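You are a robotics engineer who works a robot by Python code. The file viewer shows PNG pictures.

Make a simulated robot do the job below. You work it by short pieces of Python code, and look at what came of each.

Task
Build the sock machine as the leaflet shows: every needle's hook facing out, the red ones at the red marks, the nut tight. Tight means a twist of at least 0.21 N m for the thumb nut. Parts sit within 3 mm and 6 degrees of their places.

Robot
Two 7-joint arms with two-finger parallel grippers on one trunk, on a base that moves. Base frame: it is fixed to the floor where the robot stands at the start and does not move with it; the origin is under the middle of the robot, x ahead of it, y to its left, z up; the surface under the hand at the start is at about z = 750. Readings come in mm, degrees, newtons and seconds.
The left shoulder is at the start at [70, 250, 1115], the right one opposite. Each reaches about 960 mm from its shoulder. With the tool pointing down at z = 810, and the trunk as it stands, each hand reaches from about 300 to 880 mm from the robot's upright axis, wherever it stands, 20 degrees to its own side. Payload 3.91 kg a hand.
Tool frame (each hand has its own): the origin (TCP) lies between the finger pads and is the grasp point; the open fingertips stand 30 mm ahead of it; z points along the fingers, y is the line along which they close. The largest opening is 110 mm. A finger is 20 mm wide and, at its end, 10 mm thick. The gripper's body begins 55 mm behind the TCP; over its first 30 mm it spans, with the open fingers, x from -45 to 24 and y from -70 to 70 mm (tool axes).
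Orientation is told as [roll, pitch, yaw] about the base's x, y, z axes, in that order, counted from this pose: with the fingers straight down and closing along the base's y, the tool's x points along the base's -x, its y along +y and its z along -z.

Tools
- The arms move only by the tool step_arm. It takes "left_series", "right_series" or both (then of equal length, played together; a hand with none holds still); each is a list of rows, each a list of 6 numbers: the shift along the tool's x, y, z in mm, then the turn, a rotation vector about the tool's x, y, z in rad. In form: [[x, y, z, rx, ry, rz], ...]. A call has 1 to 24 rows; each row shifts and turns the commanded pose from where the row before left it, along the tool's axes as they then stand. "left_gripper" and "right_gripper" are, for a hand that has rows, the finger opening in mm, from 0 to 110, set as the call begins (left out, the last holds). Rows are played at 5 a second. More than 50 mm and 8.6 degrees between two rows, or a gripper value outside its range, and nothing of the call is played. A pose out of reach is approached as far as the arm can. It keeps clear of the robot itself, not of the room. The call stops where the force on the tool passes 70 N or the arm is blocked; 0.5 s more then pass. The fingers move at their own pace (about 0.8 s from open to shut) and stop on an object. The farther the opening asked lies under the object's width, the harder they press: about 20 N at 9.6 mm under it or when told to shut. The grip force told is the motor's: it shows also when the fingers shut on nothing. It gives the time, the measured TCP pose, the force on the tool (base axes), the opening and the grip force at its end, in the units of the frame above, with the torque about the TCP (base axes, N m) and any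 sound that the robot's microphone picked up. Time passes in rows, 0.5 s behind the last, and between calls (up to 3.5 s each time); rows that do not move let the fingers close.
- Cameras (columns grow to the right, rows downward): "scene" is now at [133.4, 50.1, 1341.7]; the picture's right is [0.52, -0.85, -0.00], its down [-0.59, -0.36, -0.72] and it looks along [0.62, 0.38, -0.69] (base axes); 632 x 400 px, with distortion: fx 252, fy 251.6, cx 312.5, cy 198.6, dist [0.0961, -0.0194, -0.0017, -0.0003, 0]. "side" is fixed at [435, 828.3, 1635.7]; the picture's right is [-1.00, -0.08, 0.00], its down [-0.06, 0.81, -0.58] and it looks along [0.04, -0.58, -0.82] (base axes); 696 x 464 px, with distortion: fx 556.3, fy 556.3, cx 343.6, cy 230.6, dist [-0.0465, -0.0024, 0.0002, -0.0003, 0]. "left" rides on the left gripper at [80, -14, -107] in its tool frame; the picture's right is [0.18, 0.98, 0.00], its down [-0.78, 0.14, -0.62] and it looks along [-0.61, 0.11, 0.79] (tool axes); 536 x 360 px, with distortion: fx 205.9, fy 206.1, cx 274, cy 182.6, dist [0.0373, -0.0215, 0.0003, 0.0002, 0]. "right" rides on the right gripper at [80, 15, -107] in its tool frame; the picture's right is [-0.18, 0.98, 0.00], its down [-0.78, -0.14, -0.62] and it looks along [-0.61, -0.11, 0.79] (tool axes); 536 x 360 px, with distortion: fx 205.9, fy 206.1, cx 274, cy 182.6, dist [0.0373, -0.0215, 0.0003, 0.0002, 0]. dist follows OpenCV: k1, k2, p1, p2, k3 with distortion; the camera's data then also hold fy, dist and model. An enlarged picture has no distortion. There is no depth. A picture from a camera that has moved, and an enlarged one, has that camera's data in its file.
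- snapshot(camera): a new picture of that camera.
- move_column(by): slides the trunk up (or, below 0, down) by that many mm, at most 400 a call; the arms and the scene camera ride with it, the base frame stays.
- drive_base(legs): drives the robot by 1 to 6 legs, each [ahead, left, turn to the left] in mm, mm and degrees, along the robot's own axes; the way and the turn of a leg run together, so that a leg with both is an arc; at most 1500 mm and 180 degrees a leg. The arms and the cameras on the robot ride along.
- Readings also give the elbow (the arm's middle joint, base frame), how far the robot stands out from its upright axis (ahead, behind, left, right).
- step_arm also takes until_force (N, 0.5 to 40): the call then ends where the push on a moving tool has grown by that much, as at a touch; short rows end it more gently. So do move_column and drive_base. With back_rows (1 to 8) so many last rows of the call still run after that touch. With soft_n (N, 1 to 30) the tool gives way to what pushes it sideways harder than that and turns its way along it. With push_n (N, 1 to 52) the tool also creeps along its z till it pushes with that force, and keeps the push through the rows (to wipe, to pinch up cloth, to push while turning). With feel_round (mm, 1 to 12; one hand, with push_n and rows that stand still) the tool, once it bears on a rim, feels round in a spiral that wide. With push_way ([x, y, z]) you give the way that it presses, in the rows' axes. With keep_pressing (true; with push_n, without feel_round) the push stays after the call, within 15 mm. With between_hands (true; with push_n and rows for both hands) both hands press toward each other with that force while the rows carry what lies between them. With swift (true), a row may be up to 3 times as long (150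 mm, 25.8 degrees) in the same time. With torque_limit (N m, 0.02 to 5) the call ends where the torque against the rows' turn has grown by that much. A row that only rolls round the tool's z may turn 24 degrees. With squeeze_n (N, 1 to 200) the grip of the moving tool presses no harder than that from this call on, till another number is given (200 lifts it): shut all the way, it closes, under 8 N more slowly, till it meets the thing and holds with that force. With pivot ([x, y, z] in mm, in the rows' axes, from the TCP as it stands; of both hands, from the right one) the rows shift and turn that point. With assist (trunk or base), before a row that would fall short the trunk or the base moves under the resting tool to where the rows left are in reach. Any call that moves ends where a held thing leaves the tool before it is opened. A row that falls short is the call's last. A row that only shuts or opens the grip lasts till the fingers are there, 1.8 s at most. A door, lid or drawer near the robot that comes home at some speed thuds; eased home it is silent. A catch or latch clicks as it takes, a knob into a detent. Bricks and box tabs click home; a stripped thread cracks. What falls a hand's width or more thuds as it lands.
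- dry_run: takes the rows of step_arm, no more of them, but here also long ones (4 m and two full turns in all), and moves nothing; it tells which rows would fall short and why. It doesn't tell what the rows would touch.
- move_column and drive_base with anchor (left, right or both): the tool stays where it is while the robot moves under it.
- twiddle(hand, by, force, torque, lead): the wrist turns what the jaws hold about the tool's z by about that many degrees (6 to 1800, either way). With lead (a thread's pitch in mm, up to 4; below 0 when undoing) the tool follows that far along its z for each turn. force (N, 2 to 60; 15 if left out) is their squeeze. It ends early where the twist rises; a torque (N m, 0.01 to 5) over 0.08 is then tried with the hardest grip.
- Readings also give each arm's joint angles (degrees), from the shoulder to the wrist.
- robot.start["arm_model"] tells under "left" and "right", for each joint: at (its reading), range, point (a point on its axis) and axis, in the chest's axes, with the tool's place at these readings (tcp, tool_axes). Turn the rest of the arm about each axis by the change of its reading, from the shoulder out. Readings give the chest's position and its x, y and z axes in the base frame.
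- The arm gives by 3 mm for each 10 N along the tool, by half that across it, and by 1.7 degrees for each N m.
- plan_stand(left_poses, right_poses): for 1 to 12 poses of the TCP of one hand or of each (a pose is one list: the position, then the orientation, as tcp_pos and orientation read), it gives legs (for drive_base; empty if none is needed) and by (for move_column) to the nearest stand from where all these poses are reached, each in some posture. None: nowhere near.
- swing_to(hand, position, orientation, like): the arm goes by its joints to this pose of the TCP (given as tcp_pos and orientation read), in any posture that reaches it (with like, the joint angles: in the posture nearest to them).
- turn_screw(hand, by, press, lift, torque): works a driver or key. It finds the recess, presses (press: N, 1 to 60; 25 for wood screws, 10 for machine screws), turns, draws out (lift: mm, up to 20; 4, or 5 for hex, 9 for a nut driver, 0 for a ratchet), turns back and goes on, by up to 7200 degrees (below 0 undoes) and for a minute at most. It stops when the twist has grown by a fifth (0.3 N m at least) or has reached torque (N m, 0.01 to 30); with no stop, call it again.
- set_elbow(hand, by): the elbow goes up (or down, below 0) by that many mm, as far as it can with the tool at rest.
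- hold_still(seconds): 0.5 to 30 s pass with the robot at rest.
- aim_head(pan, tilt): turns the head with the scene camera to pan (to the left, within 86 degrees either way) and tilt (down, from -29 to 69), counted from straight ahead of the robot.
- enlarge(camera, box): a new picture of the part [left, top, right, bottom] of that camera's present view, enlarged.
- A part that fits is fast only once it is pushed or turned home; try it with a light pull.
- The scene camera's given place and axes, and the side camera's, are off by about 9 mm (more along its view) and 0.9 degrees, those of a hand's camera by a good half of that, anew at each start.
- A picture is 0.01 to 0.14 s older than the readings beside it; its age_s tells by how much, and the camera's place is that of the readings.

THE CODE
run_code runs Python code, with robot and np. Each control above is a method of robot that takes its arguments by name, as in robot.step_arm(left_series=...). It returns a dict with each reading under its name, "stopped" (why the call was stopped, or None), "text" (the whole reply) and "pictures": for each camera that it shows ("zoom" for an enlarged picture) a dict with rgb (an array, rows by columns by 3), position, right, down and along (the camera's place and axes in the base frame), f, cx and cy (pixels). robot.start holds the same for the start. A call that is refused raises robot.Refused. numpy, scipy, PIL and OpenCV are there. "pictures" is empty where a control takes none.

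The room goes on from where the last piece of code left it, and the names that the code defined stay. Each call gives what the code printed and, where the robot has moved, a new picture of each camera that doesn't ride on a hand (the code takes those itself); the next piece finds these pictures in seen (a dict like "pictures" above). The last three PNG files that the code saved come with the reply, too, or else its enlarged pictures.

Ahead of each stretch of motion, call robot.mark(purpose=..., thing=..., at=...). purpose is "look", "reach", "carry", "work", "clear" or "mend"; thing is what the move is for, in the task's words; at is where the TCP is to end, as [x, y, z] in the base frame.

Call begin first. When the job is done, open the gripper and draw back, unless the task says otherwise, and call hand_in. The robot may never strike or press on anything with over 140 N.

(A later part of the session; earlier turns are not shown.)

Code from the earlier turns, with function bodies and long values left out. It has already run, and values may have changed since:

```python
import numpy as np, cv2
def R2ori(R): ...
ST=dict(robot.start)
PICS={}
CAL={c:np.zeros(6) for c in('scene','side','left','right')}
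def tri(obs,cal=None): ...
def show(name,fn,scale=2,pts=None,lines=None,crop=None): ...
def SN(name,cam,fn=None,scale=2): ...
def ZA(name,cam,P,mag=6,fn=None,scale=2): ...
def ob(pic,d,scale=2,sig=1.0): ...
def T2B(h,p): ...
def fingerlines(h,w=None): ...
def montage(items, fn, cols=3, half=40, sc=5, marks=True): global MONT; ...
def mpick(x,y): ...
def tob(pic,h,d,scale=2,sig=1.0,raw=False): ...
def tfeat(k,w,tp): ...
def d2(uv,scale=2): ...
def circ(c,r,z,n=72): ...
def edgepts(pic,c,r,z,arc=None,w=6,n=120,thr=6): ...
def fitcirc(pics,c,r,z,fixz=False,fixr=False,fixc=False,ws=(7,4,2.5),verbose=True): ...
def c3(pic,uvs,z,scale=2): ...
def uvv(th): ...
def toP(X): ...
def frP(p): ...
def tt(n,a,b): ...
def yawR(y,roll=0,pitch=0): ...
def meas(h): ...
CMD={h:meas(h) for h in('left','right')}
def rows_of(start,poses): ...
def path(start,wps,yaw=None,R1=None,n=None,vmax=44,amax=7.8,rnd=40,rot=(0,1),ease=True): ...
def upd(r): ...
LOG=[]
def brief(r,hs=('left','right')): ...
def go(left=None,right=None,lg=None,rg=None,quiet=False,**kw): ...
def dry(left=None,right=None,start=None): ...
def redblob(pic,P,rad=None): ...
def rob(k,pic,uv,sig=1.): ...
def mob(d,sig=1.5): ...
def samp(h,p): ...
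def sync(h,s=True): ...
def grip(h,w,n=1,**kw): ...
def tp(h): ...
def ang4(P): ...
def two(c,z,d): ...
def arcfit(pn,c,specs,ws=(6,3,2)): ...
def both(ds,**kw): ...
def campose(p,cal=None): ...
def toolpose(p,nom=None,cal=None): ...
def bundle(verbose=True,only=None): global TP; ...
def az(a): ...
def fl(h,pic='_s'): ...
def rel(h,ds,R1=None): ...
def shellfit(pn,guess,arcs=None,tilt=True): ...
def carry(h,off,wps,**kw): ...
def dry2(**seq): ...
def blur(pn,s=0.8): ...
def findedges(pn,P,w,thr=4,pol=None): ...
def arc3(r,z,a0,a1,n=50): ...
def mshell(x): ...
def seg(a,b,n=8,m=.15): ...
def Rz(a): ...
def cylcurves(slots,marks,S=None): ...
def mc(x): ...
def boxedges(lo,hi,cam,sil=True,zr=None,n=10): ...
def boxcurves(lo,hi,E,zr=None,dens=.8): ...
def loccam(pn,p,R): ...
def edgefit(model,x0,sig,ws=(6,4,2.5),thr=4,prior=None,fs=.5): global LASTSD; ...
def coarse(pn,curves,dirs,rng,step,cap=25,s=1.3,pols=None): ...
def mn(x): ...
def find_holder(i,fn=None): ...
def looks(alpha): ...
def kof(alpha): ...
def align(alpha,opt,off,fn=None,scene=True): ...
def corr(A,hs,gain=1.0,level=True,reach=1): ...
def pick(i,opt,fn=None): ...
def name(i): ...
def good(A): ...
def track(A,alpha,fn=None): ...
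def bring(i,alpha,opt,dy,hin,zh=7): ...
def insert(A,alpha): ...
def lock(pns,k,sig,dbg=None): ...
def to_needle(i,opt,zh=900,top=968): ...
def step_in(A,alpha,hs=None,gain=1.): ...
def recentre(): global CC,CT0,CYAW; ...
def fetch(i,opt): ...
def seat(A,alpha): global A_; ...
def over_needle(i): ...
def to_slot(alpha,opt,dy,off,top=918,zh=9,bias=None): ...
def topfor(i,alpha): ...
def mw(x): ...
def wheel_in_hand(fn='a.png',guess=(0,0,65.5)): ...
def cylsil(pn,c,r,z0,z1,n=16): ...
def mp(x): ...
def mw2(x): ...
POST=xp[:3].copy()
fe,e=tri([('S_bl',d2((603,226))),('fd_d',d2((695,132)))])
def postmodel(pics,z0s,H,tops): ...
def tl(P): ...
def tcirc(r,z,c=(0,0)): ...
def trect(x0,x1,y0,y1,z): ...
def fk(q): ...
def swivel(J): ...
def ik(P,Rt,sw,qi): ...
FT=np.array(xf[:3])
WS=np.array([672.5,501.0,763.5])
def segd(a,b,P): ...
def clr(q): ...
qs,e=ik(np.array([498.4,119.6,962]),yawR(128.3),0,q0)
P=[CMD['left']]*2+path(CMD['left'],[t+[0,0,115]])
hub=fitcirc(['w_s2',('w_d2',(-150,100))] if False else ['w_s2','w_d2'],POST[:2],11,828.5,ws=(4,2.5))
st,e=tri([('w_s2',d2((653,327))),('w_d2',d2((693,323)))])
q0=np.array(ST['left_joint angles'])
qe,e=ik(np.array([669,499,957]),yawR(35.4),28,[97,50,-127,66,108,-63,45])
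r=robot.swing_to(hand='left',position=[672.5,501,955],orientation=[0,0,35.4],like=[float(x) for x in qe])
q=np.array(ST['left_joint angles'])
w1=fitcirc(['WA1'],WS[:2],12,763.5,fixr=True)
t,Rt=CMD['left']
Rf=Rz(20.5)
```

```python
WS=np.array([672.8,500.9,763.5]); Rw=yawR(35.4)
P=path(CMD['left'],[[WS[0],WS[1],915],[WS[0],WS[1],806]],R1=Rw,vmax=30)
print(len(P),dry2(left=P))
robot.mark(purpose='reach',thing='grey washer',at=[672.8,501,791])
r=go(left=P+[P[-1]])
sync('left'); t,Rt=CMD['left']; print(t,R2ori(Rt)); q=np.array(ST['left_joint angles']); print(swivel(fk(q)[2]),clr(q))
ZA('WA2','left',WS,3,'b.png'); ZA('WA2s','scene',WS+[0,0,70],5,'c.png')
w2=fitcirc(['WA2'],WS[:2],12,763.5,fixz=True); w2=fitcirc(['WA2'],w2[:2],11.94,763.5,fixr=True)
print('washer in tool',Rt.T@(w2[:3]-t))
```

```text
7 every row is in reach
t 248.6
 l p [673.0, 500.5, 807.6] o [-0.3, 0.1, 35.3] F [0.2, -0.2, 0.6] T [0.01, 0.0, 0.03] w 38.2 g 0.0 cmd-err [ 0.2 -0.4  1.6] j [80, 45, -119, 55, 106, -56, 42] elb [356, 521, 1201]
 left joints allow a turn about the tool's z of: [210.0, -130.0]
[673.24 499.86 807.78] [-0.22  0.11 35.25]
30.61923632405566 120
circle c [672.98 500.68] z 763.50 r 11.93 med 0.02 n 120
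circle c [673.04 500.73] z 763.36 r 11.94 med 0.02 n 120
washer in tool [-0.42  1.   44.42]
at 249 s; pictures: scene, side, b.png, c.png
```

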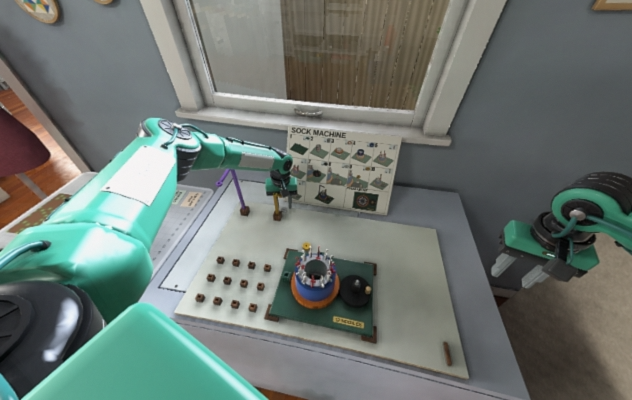

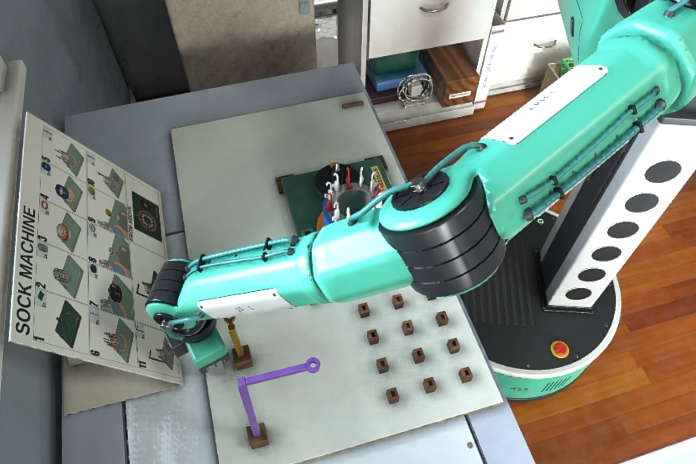

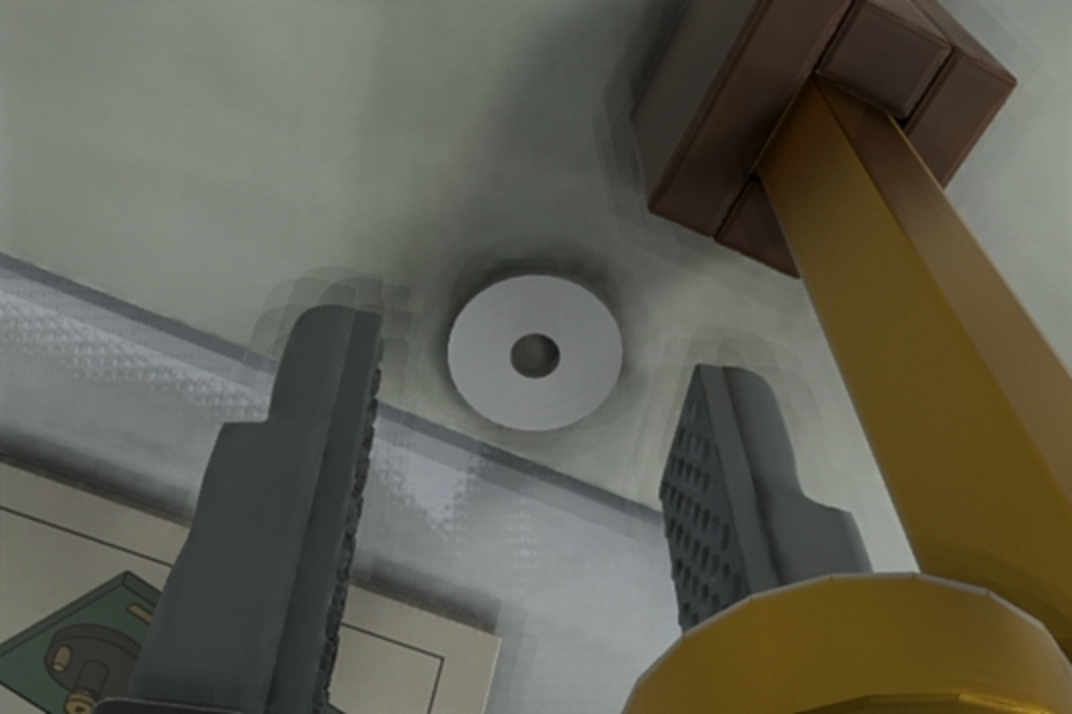

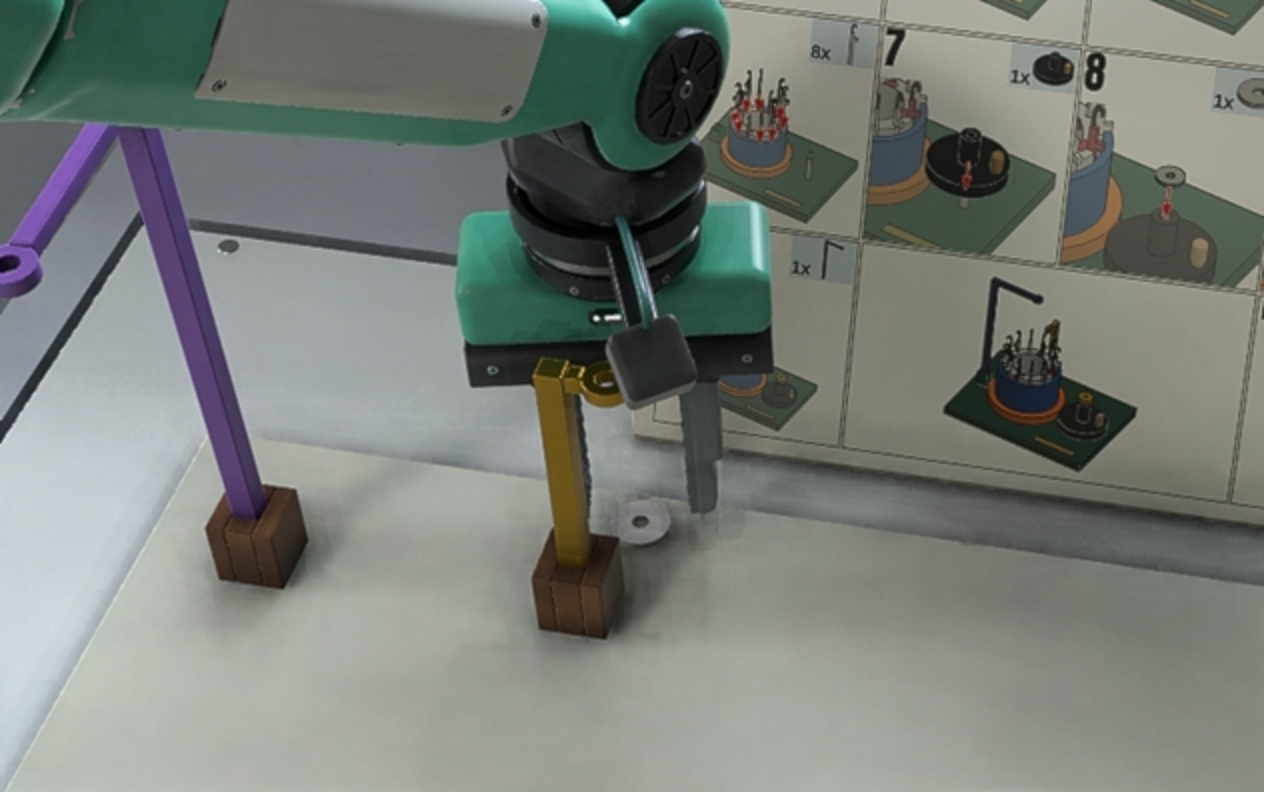

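```python
ds=[[-.3,.7,6],[-.4,1,11],[-.4,1,14],[-.4,1,15.5],[-.4,1,16.5],[-.4,1,17.3],[-.4,1,18.1],[-.4,1,18.9],[-.4,1,19.7],[-.4,1,20.5]]
r=go(left=rel('left',ds),lg=33,until_force=2.5)
t,Rt=sync('left'); print(t,R2ori(Rt))
ZA('WA3','left',WS,4,'b.png')
w2=fitcirc(['WA3'],WS[:2],11.94,763.5,fixr=True); print('washer in tool',Rt.T@(w2[:3]-t))
```

```text
t 250.2 STOP stopped in row 5 (left hand): the force on the tool changed by as much as was asked; the commanded pose now lies on the row's line, as far along as the tool got
 l p [673.0, 500.7, 791.7] o [-0.2, 0.1, 35.3] F [2.0, 0.3, 1.7] T [0.05, -0.04, -0.05] w 33.0 g 0.0 cmd-err [-0.   -0.12  4.42] j [77, 44, -118, 53, 107, -55, 41] elb [364, 514, 1191]
 left joints allow a turn about the tool's z of: [210.0, -140.0]
 stopped in row 5 (left hand): the force on the tool changed by as much as was asked; the commanded pose now lies on the row's line, as far along as the tool got
[673.11 500.86 793.32] [-0.18  0.16 35.24]
circle c [673.13 500.7 ] z 764.37 r 11.94 med 0.01 n 120
washer in tool [-0.   -0.05 28.95]
at 250 s; pictures: scene, side, b.png
```

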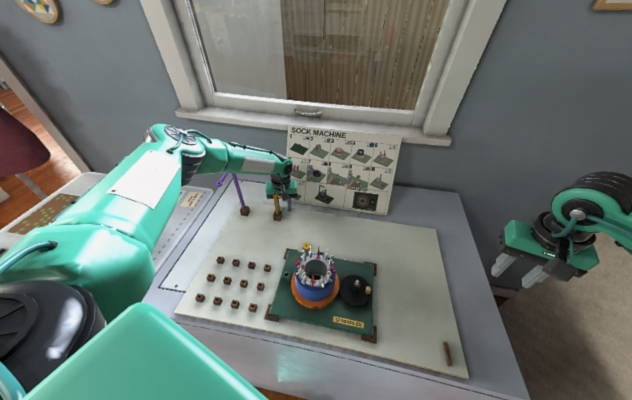

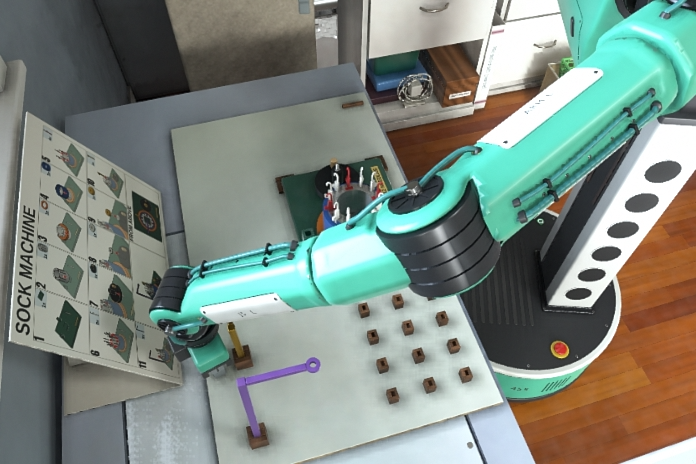

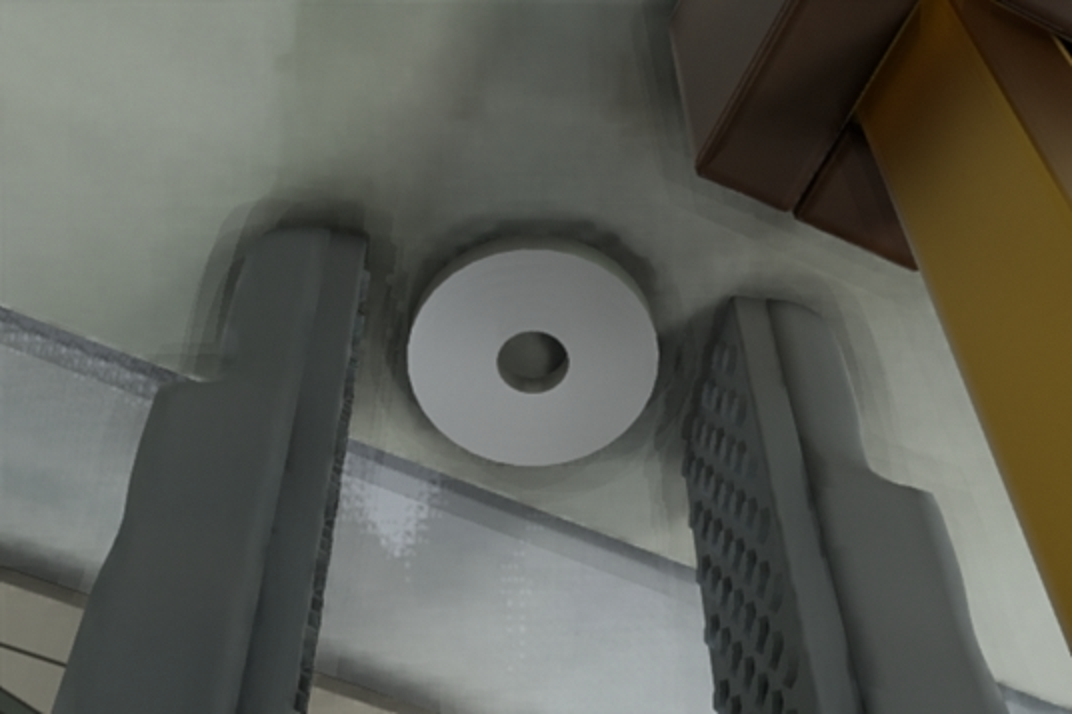

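```python
def tl(P,h='left'): t,Rt=CMD[h]; return t+np.array(P,float)@Rt.T
def cir(c,r,z,a0=0,a1=360,n=60): a=np.radians(np.linspace(a0,a1,n)); return np.c_[c[0]+r*np.cos(a),c[1]+r*np.sin(a),np.full(n,z)]
ZA('WA3z','left',WS,6)
ZA('WA3s','scene',WS,12)
ZA('WA3d','side',WS,12)
L=[tl([[10,s*16.5,15],[10,s*16.5,30],[-10,s*16.5,30],[-10,s*16.5,15]]) for s in(-1,1)]
show('WA3z','a.png',2.4,lines=L+[cir(w2,11.94,w2[2]-2.5,170,260)])
show('WA3s','b.png',2,lines=L+[cir(WS,12,763.5)]); show('WA3d','c.png',2,lines=L+[cir(WS,12,763.5)])
```

```text
at 250 s; pictures: a.png, b.png, c.png
```

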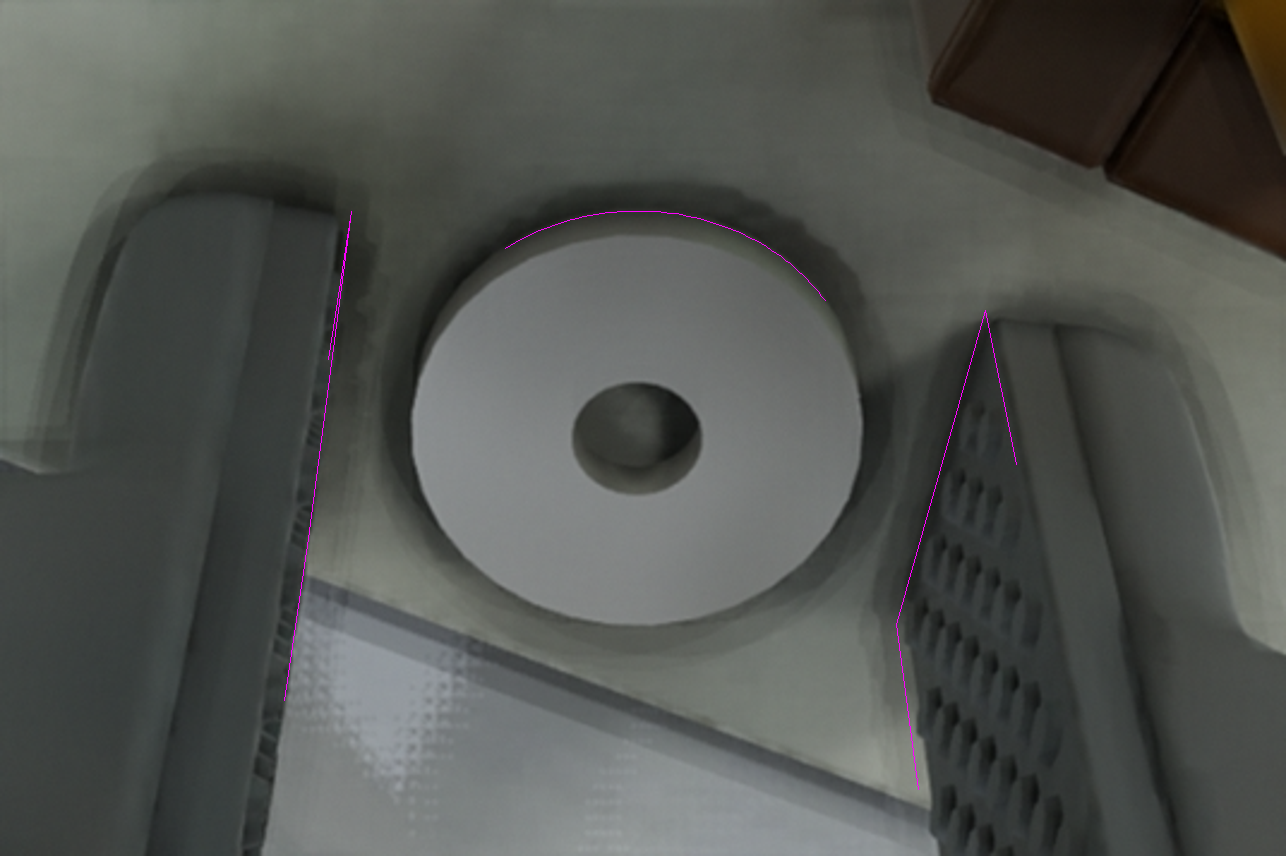

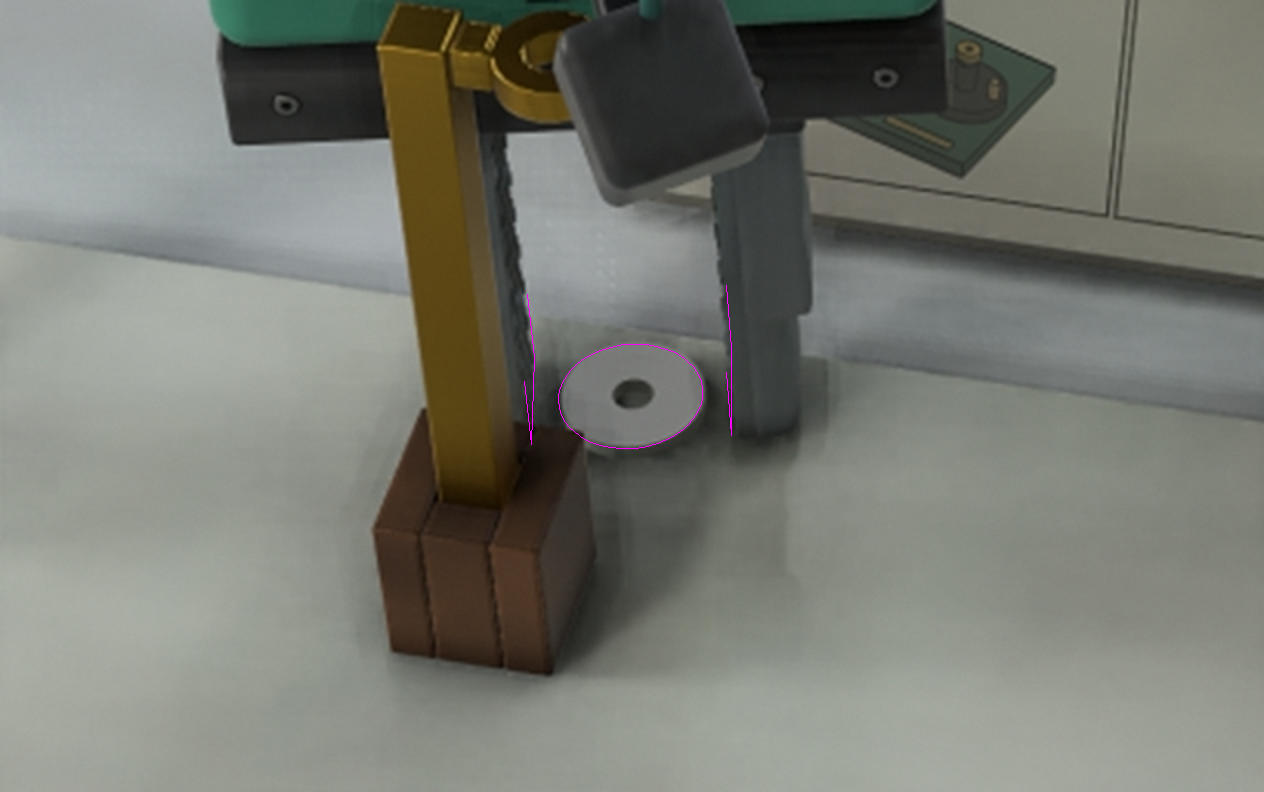

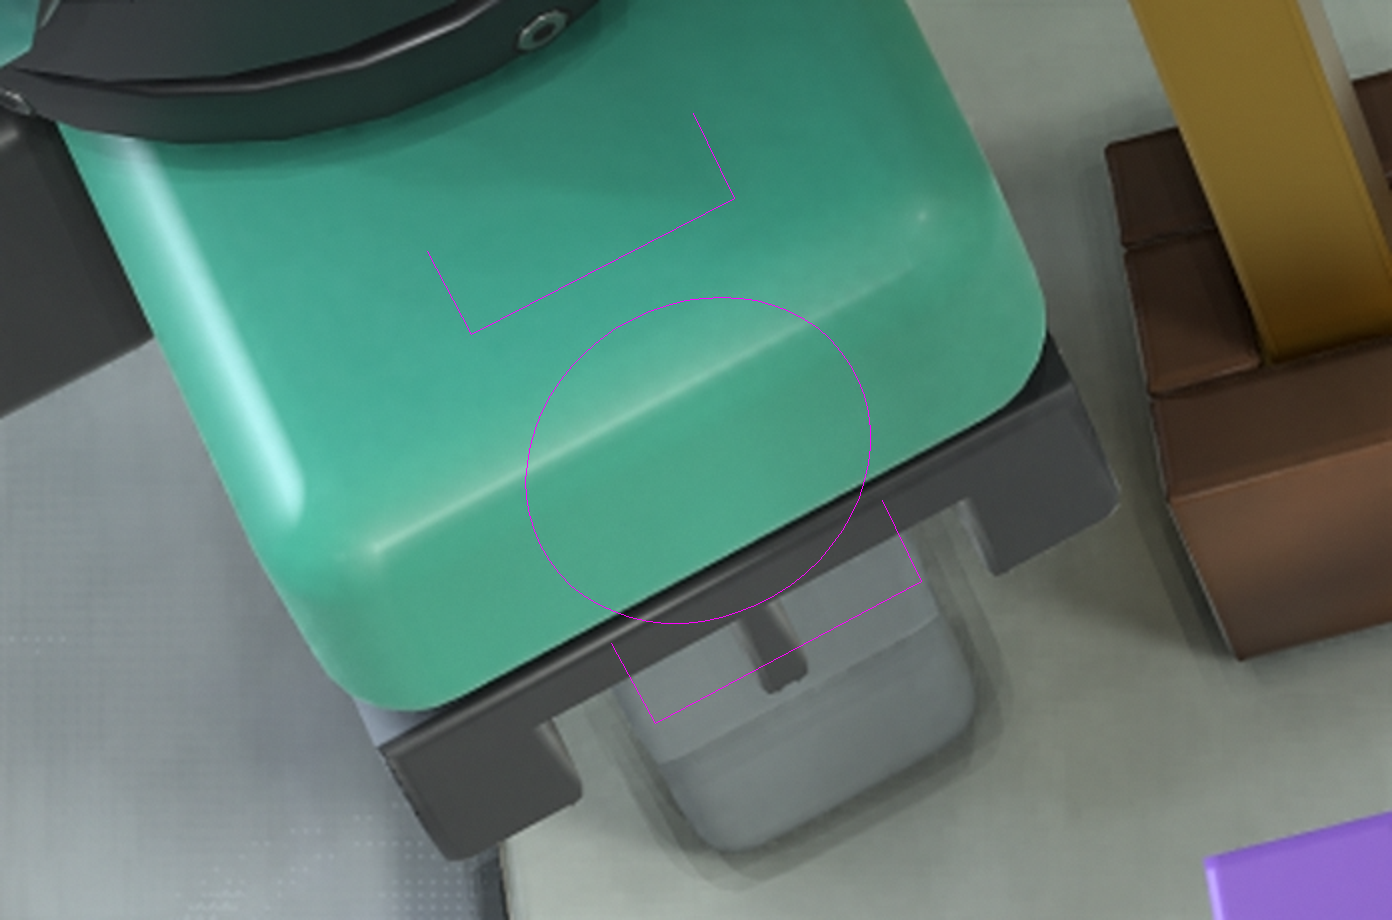

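```python
print(PICS['WA3z'].keys()); print(PICS['WA3z']['tcp'],PICS['WA2']['tcp'])
z=robot.snapshot(camera='left'); print(z['text'])
print(LOG[-1]['text'])
for n in ['WA2','WA3z']: print(PICS[n]['position'],PICS[n]['t'],CAL.get(('left',PICS[n]['t'])))
```

```text
dict_keys(['position', 'right', 'down', 'along', 'f', 'cx', 'cy', 'age_s', 'rgb', 'cam', 't', 'tcp', 'Rt'])
[673.  500.7 791.7] [673.  500.5 807.6]
taken
time: 250.2
left_tcp_pos: [673.0, 500.7, 791.7]
left_orientation: [-0.2, 0.1, 35.3]
left_wrist_force: [2.0, 0.3, 1.7]
left_wrist_torque: [0.05, -0.04, -0.05]
left_gripper_width: 33.0
left_grasp_force: 0.0
left_joint angles: [77.4, 43.9, -118.2, 52.9, 106.7, -55.0, 41.3]
left_elbow: [364.0, 514.3, 1191.2]
right_tcp_pos: [587.6, -150.0, 1031.2]
right_orientation: [-0.1, 0.1, 5.1]
right_wrist_force: [0.1, 0.6, 0.6]
right_wrist_torque: [-0.01, 0.01, 0.02]
right_gripper_width: 40.3
right_grasp_force: 0.1
right_joint angles: [86.1, 36.8, -91.0, 100.4, -93.9, 87.3, -121.4]
right_elbow: [405.1, -473.1, 1241.2]
left joints allow a turn about the tool's z of: [210.0, -140.0]
trunk travel left (down, up): [-701.0, 239.0]
robot x, y, heading: [-1.5, -1.9, -0.1]
stands out: [726.0, 290.0, 597.0, 543.0]
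chest position: [4.8, 1.1, 1265.1]
chest axes: [[1.0, 0.0, -0.0044], [0.0, 1.0, -0.0007], [0.0044, 0.0007, 1.0]]
head pan, tilt: [31.2, 43.3]
stopped in row 5 (left hand): the force on the tool changed by as much as was asked; the commanded pose now lies on the row's line, as far along as the tool got
[616.3 442.3 915.6] 248.6 None
[616.3 443.3 901.2] 250.2 None
at 250 s; pictures: none, as the robot has not moved
```

```python
r=go(left=rel('left',[[0,0,.9]]*5),lg=0,squeeze_n=15)
print(r['left_mean force'] if 'left_mean force' in r else '')
t,Rt=sync('left')
ZA('WA4','left',WS,6,'a.png',2.4)
w2=fitcirc([('WA4',None)],tl([0,0,29])[:2],11.94,tl([0,0,29])[2],fixr=True); print('washer in tool',Rt.T@(w2[:3]-t))
```

```text
t 251.7
 l p [673.4, 501.1, 791.8] o [-0.1, 0.2, 35.4] F [-0.3, -0.9, 1.6] T [0.06, 0.05, 0.02] w 21.8 g 12.9 cmd-err [ 0.29  0.24 -0.62] j [77, 44, -118, 53, 107, -55, 41] elb [363, 516, 1190]
 left_mean force: [-0.95, -0.26, 1.64]
 right_mean force: [0.04, 0.03, 0.18]
 left joints allow a turn about the tool's z of: [210.0, -140.0]
[-0.95, -0.26, 1.64]
circle c [671.29 501.48] z 764.28 r 11.94 med 0.04 n 93
washer in tool [-0.14  0.09 28.38]
at 252 s; pictures: scene, side, a.png
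```

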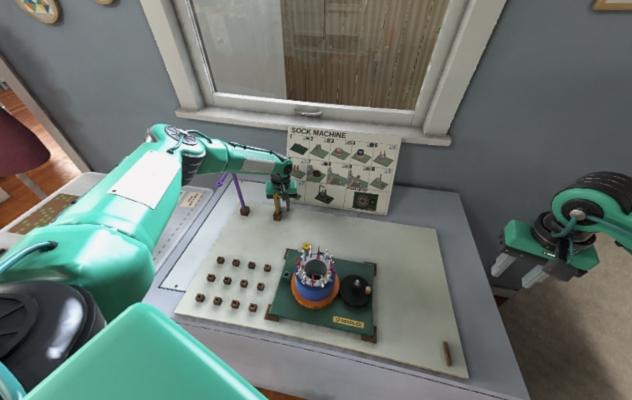

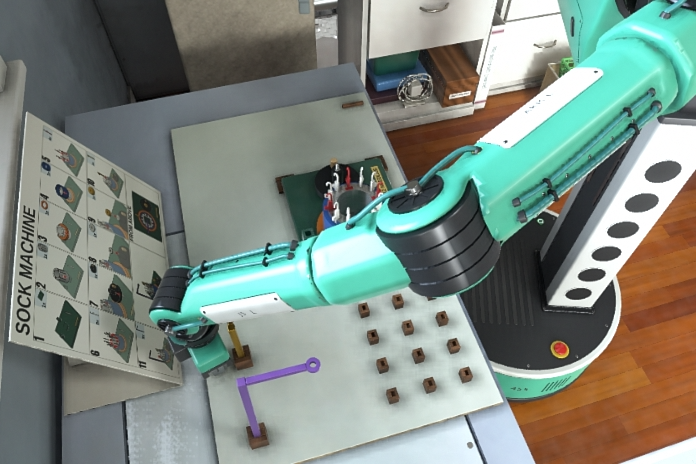

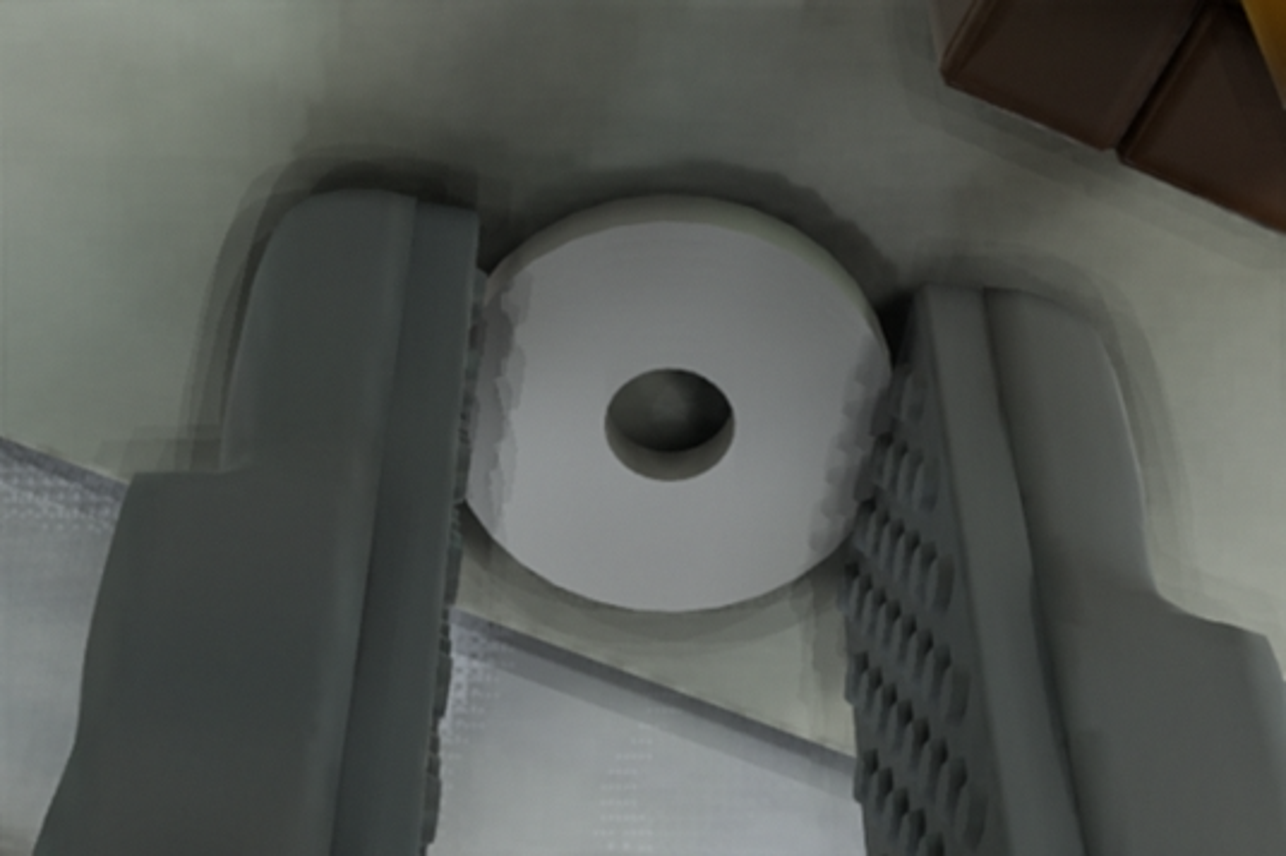

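```python
CMD['left']=(np.array([673.0,501.0,792.3]),CMD['left'][1]); t,Rt=CMD['left']
POST=np.array([502.4,122.5,844.0])
P=path(CMD['left'],[[673,501,965],[535,150,965],[POST[0],POST[1],930],[POST[0],POST[1],884]],R1=yawR(35.4),rnd=[38,40,20],vmax=42)
P=[(t+[0,0,4],Rt)]+P
print(len(P),dry2(left=P))
print([np.round(p[0]).tolist() for p in P])
```

```text
18 every row is in reach
[[673.0, 501.0, 796.0], [673.0, 501.0, 812.0], [673.0, 501.0, 853.0], [673.0, 501.0, 893.0], [673.0, 501.0, 933.0], [665.0, 480.0, 963.0], [650.0, 443.0, 965.0], [635.0, 405.0, 965.0], [621.0, 368.0, 965.0], [606.0, 331.0, 965.0], [591.0, 293.0, 965.0], [577.0, 256.0, 965.0], [562.0, 219.0, 965.0], [547.0, 181.0, 965.0], [529.0, 147.0, 957.0], [507.0, 126.0, 931.0], [502.0, 122.0, 898.0], [502.0, 122.0, 884.0]]
at 252 s; pictures: scene, side
```

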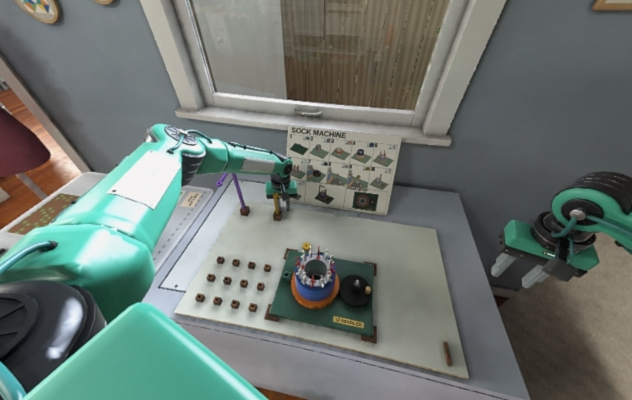

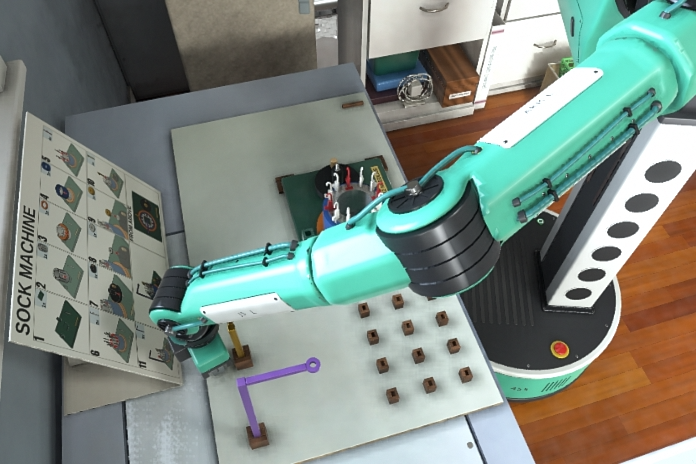

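```python
robot.mark(purpose='carry',thing='grey washer',at=[502.4,122.5,859])
r=go(left=P+[P[-1]]*2)
t,Rt=sync('left'); print(t,R2ori(Rt))
ZA('WB1','left',tl([0,0,40]),4,'a.png',2.4); ZA('WB1s','scene',POST+[0,0,5],8,'b.png'); ZA('WB1d','side',POST+[0,0,5],10,'c.png')
w2=fitcirc([('WB1',None)],tl([0,0,29])[:2],11.94,tl([0,0,29])[2],fixr=True); print('washer in tool',Rt.T@(w2[:3]-t))
```

```text
t 256.2
 l p [500.9, 123.7, 882.7] o [-0.1, 0.2, 35.4] F [0.6, -0.3, 0.2] T [-0.02, -0.02, 0.0] w 21.8 g 13.3 cmd-err [-1.5  1.2 -1.3] j [91, 30, -122, 108, 80, -59, 116] elb [431, 433, 1266]
 left_mean force: [-0.1, -0.28, -0.1]
 right_mean force: [0.12, -0.15, -0.1]
 left joints allow a turn about the tool's z of: [290.0, -60.0]
[500.96 122.75 883.  ] [ 0.09  0.16 35.31]
circle c [501.08 122.91] z 854.33 r 11.94 med 0.04 n 106
washer in tool [-0.27  0.01 28.66]
at 256 s; pictures: scene, side, a.png, b.png, c.png
```

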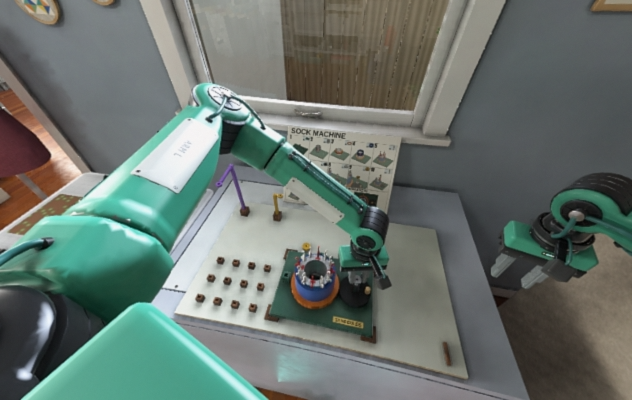

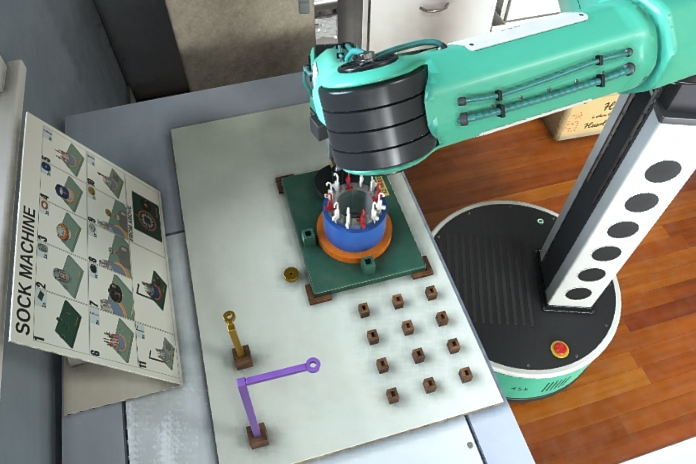

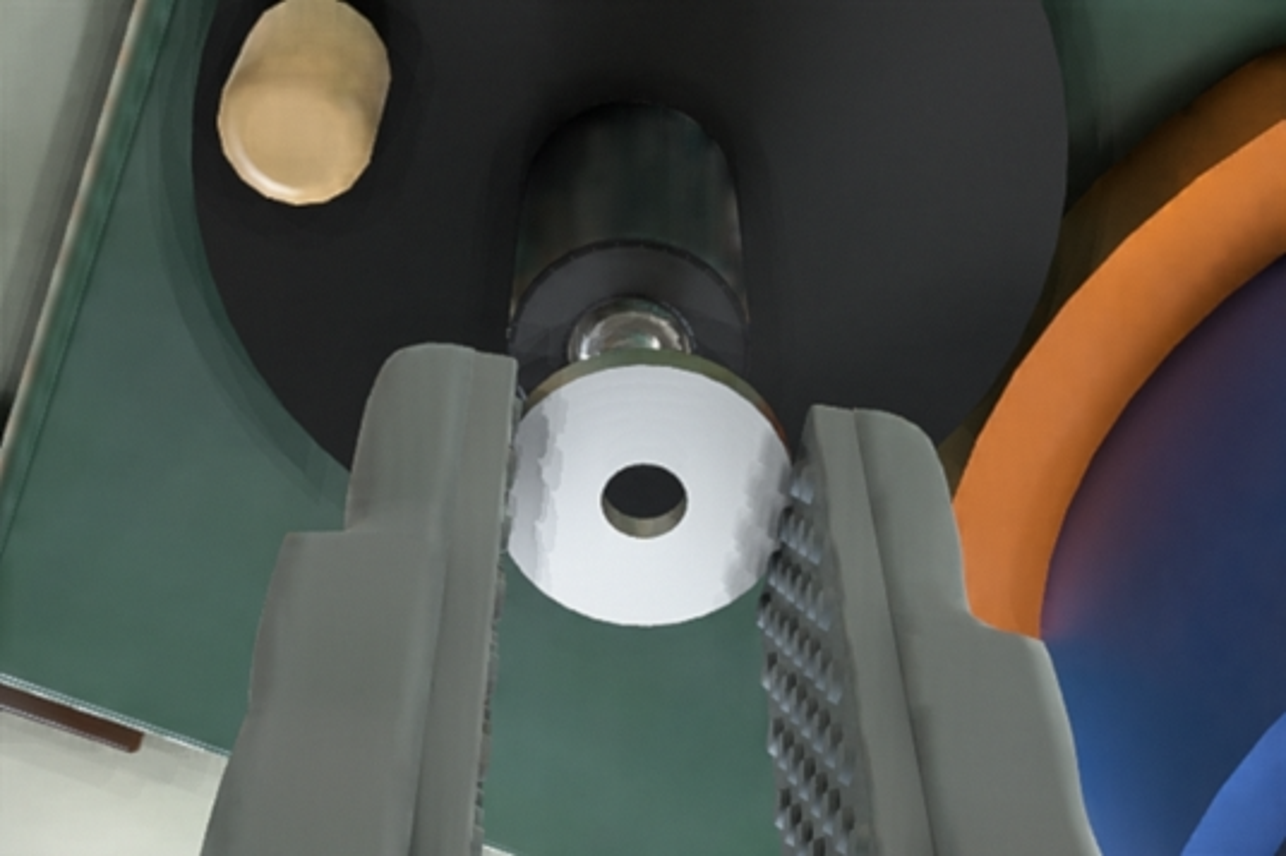

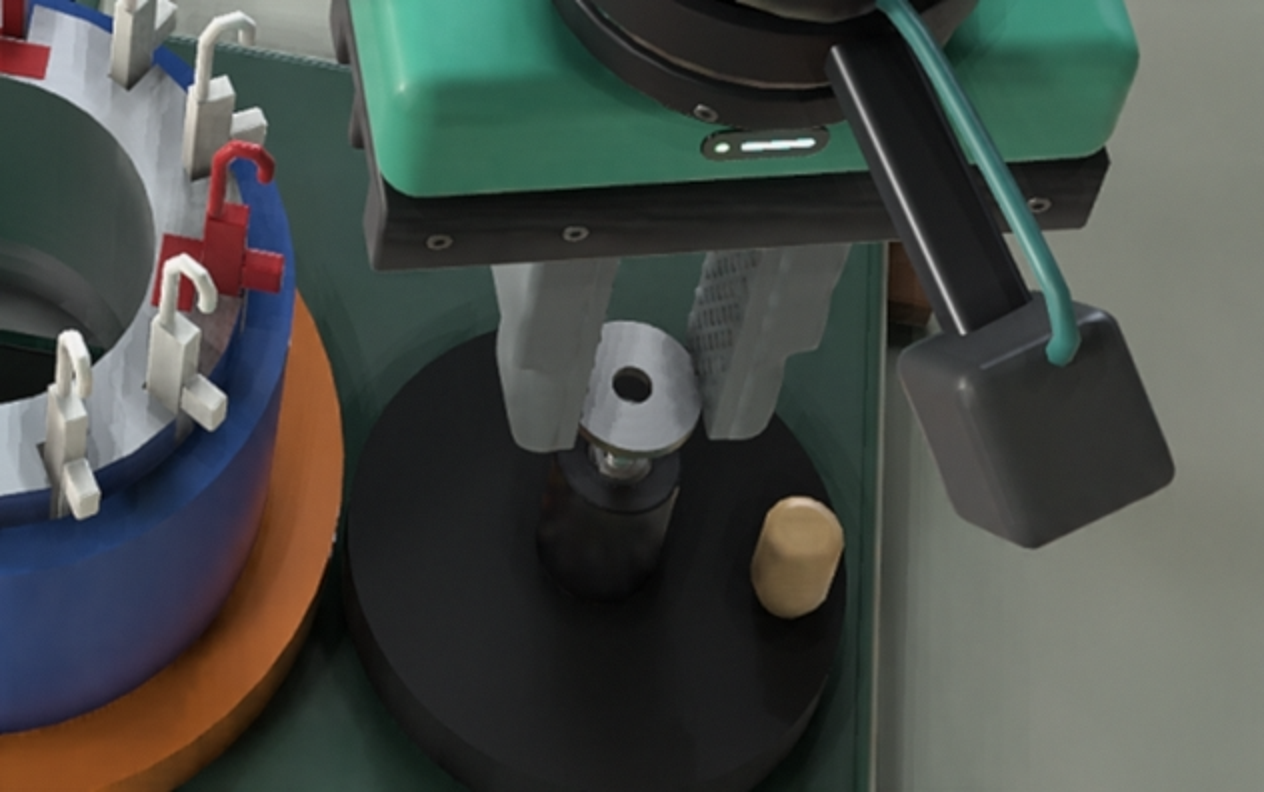

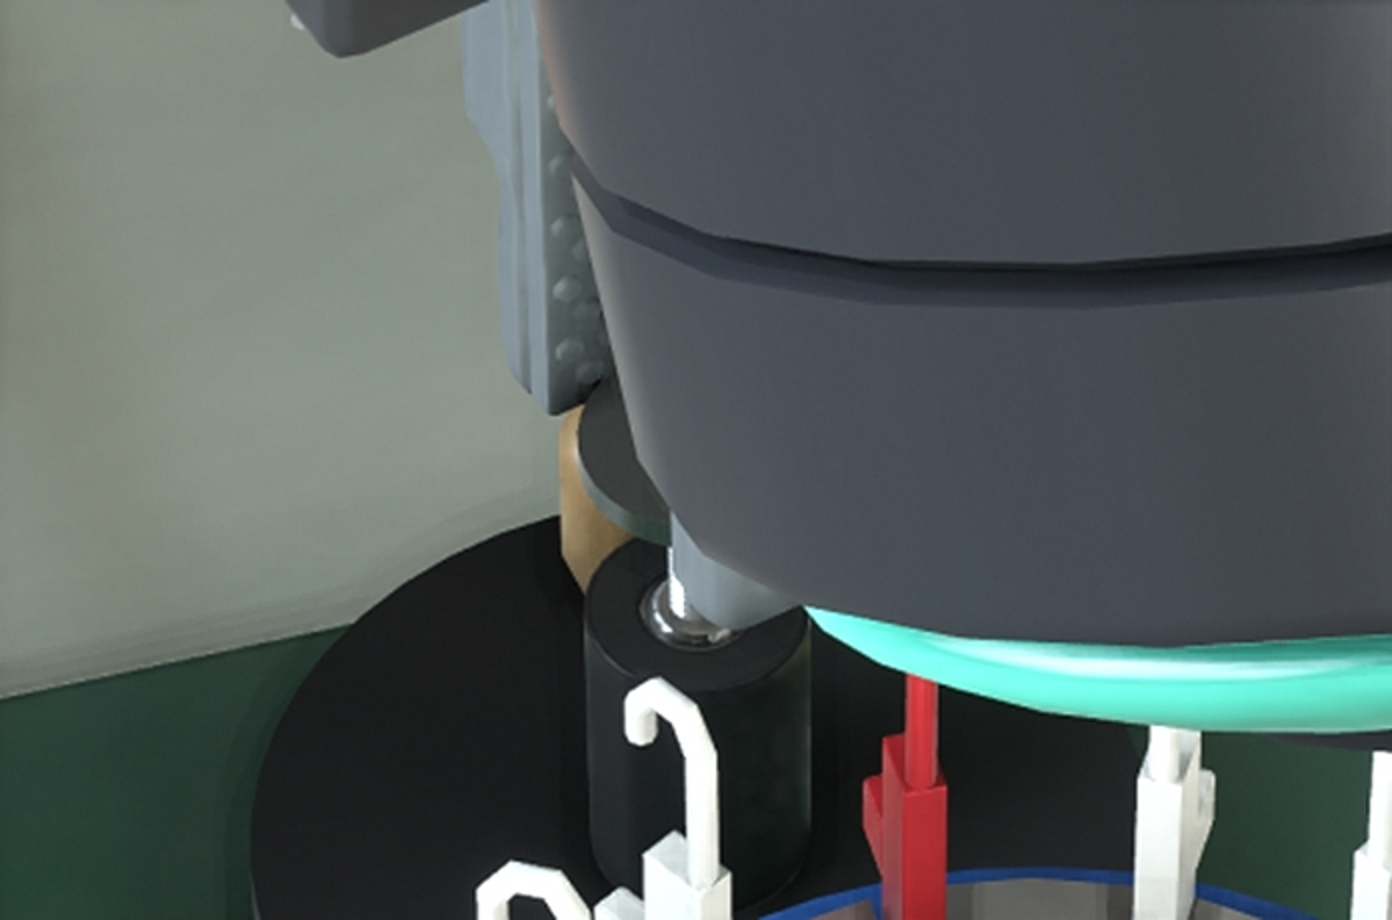

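```python
def mwash(ps,pd):
    def m(x):
        out=[(ps,cir(x,11.96,x[2],-150,60,40)),(ps,cir(x,3.37,x[2],0,360,30))]
        if pd: out+=[(pd,cir(x,11.96,x[2],-25,55,16)),(pd,cir(x,11.96,x[2]-2.5,30,75,10))]
        return out
    return m
m=mwash('WB1s','WB1d'); xw,info=edgefit(m,[501,123,854],[3,3,3],ws=(10,6,4,2.5)); print(xw,info,LASTSD)
def mhub(ps,pd):
    def m(x):
        out=[(ps,cir(x,x[3],x[2],120,290,30)),(ps,cir(x,5.4,x[2],130,280,20))]
        if pd: out+=[(pd,cir(x,x[3],x[2],-20,170,30)),(pd,cir(x,5.4,x[2],-10,120,20))]
        return out
    return m
mh_=mhub('WB1s','WB1d'); xh,info=edgefit(mh_,[502.5,122.7,829,10.9],[2,2,2,.5],ws=(6,4,2.5),thr=1.5); print(xh,info,LASTSD)
xh0,info=edgefit(mhub('w_s2','w_d2'),[502.5,122.7,829,10.9],[2,2,2,.5],ws=(4,2.5),thr=1.5); print('before',xh0,info,LASTSD)
show('WB1s','a.png',5,lines=[c for p,c in m(xw)+mh_(xh) if p=='WB1s'],crop=(230,130,400,290))
show('WB1d','b.png',5,lines=[c for p,c in m(xw)+mh_(xh) if p=='WB1d'],crop=(250,170,450,370))
def mh2(x): return [('WB1',cir(x,x[3],x[2],150,290,30)),('WB1',cir(x,5.4,x[2],150,290,20))]
x2,info=edgefit(mh2,[502.5,122.7,829,10.9],[3,3,.01,.5],ws=(10,6,4,2.5),thr=1.5); print('hub in hand cam',x2,info,LASTSD)
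show('WB1','c.png',4,lines=[c for p,c in mh2(x2)],crop=(170,60,370,280))
```

```text
[501.82 123.48 853.98] [(34, 0.2), (30, 0.1), (16, 0.8), (9, 1.4)] [0.07 0.07 0.1 ]
[502.09 123.65 830.47  11.42] [(24, 1.1), (15, 0.7), (25, 0.9), (12, 0.6)] [0.08 0.09 0.15 0.08]
before [502.66 123.5  829.37  10.92] [(30, 0.8), (17, 1.1), (26, 0.7), (12, 0.3)] [0.12 0.14 0.24 0.11]
hub in hand cam [502.52 123.33 829.    11.51] [(26, 0.5), (20, 0.4)] [0.08 0.08 0.01 0.09]
at 256 s; pictures: a.png, b.png, c.png
```

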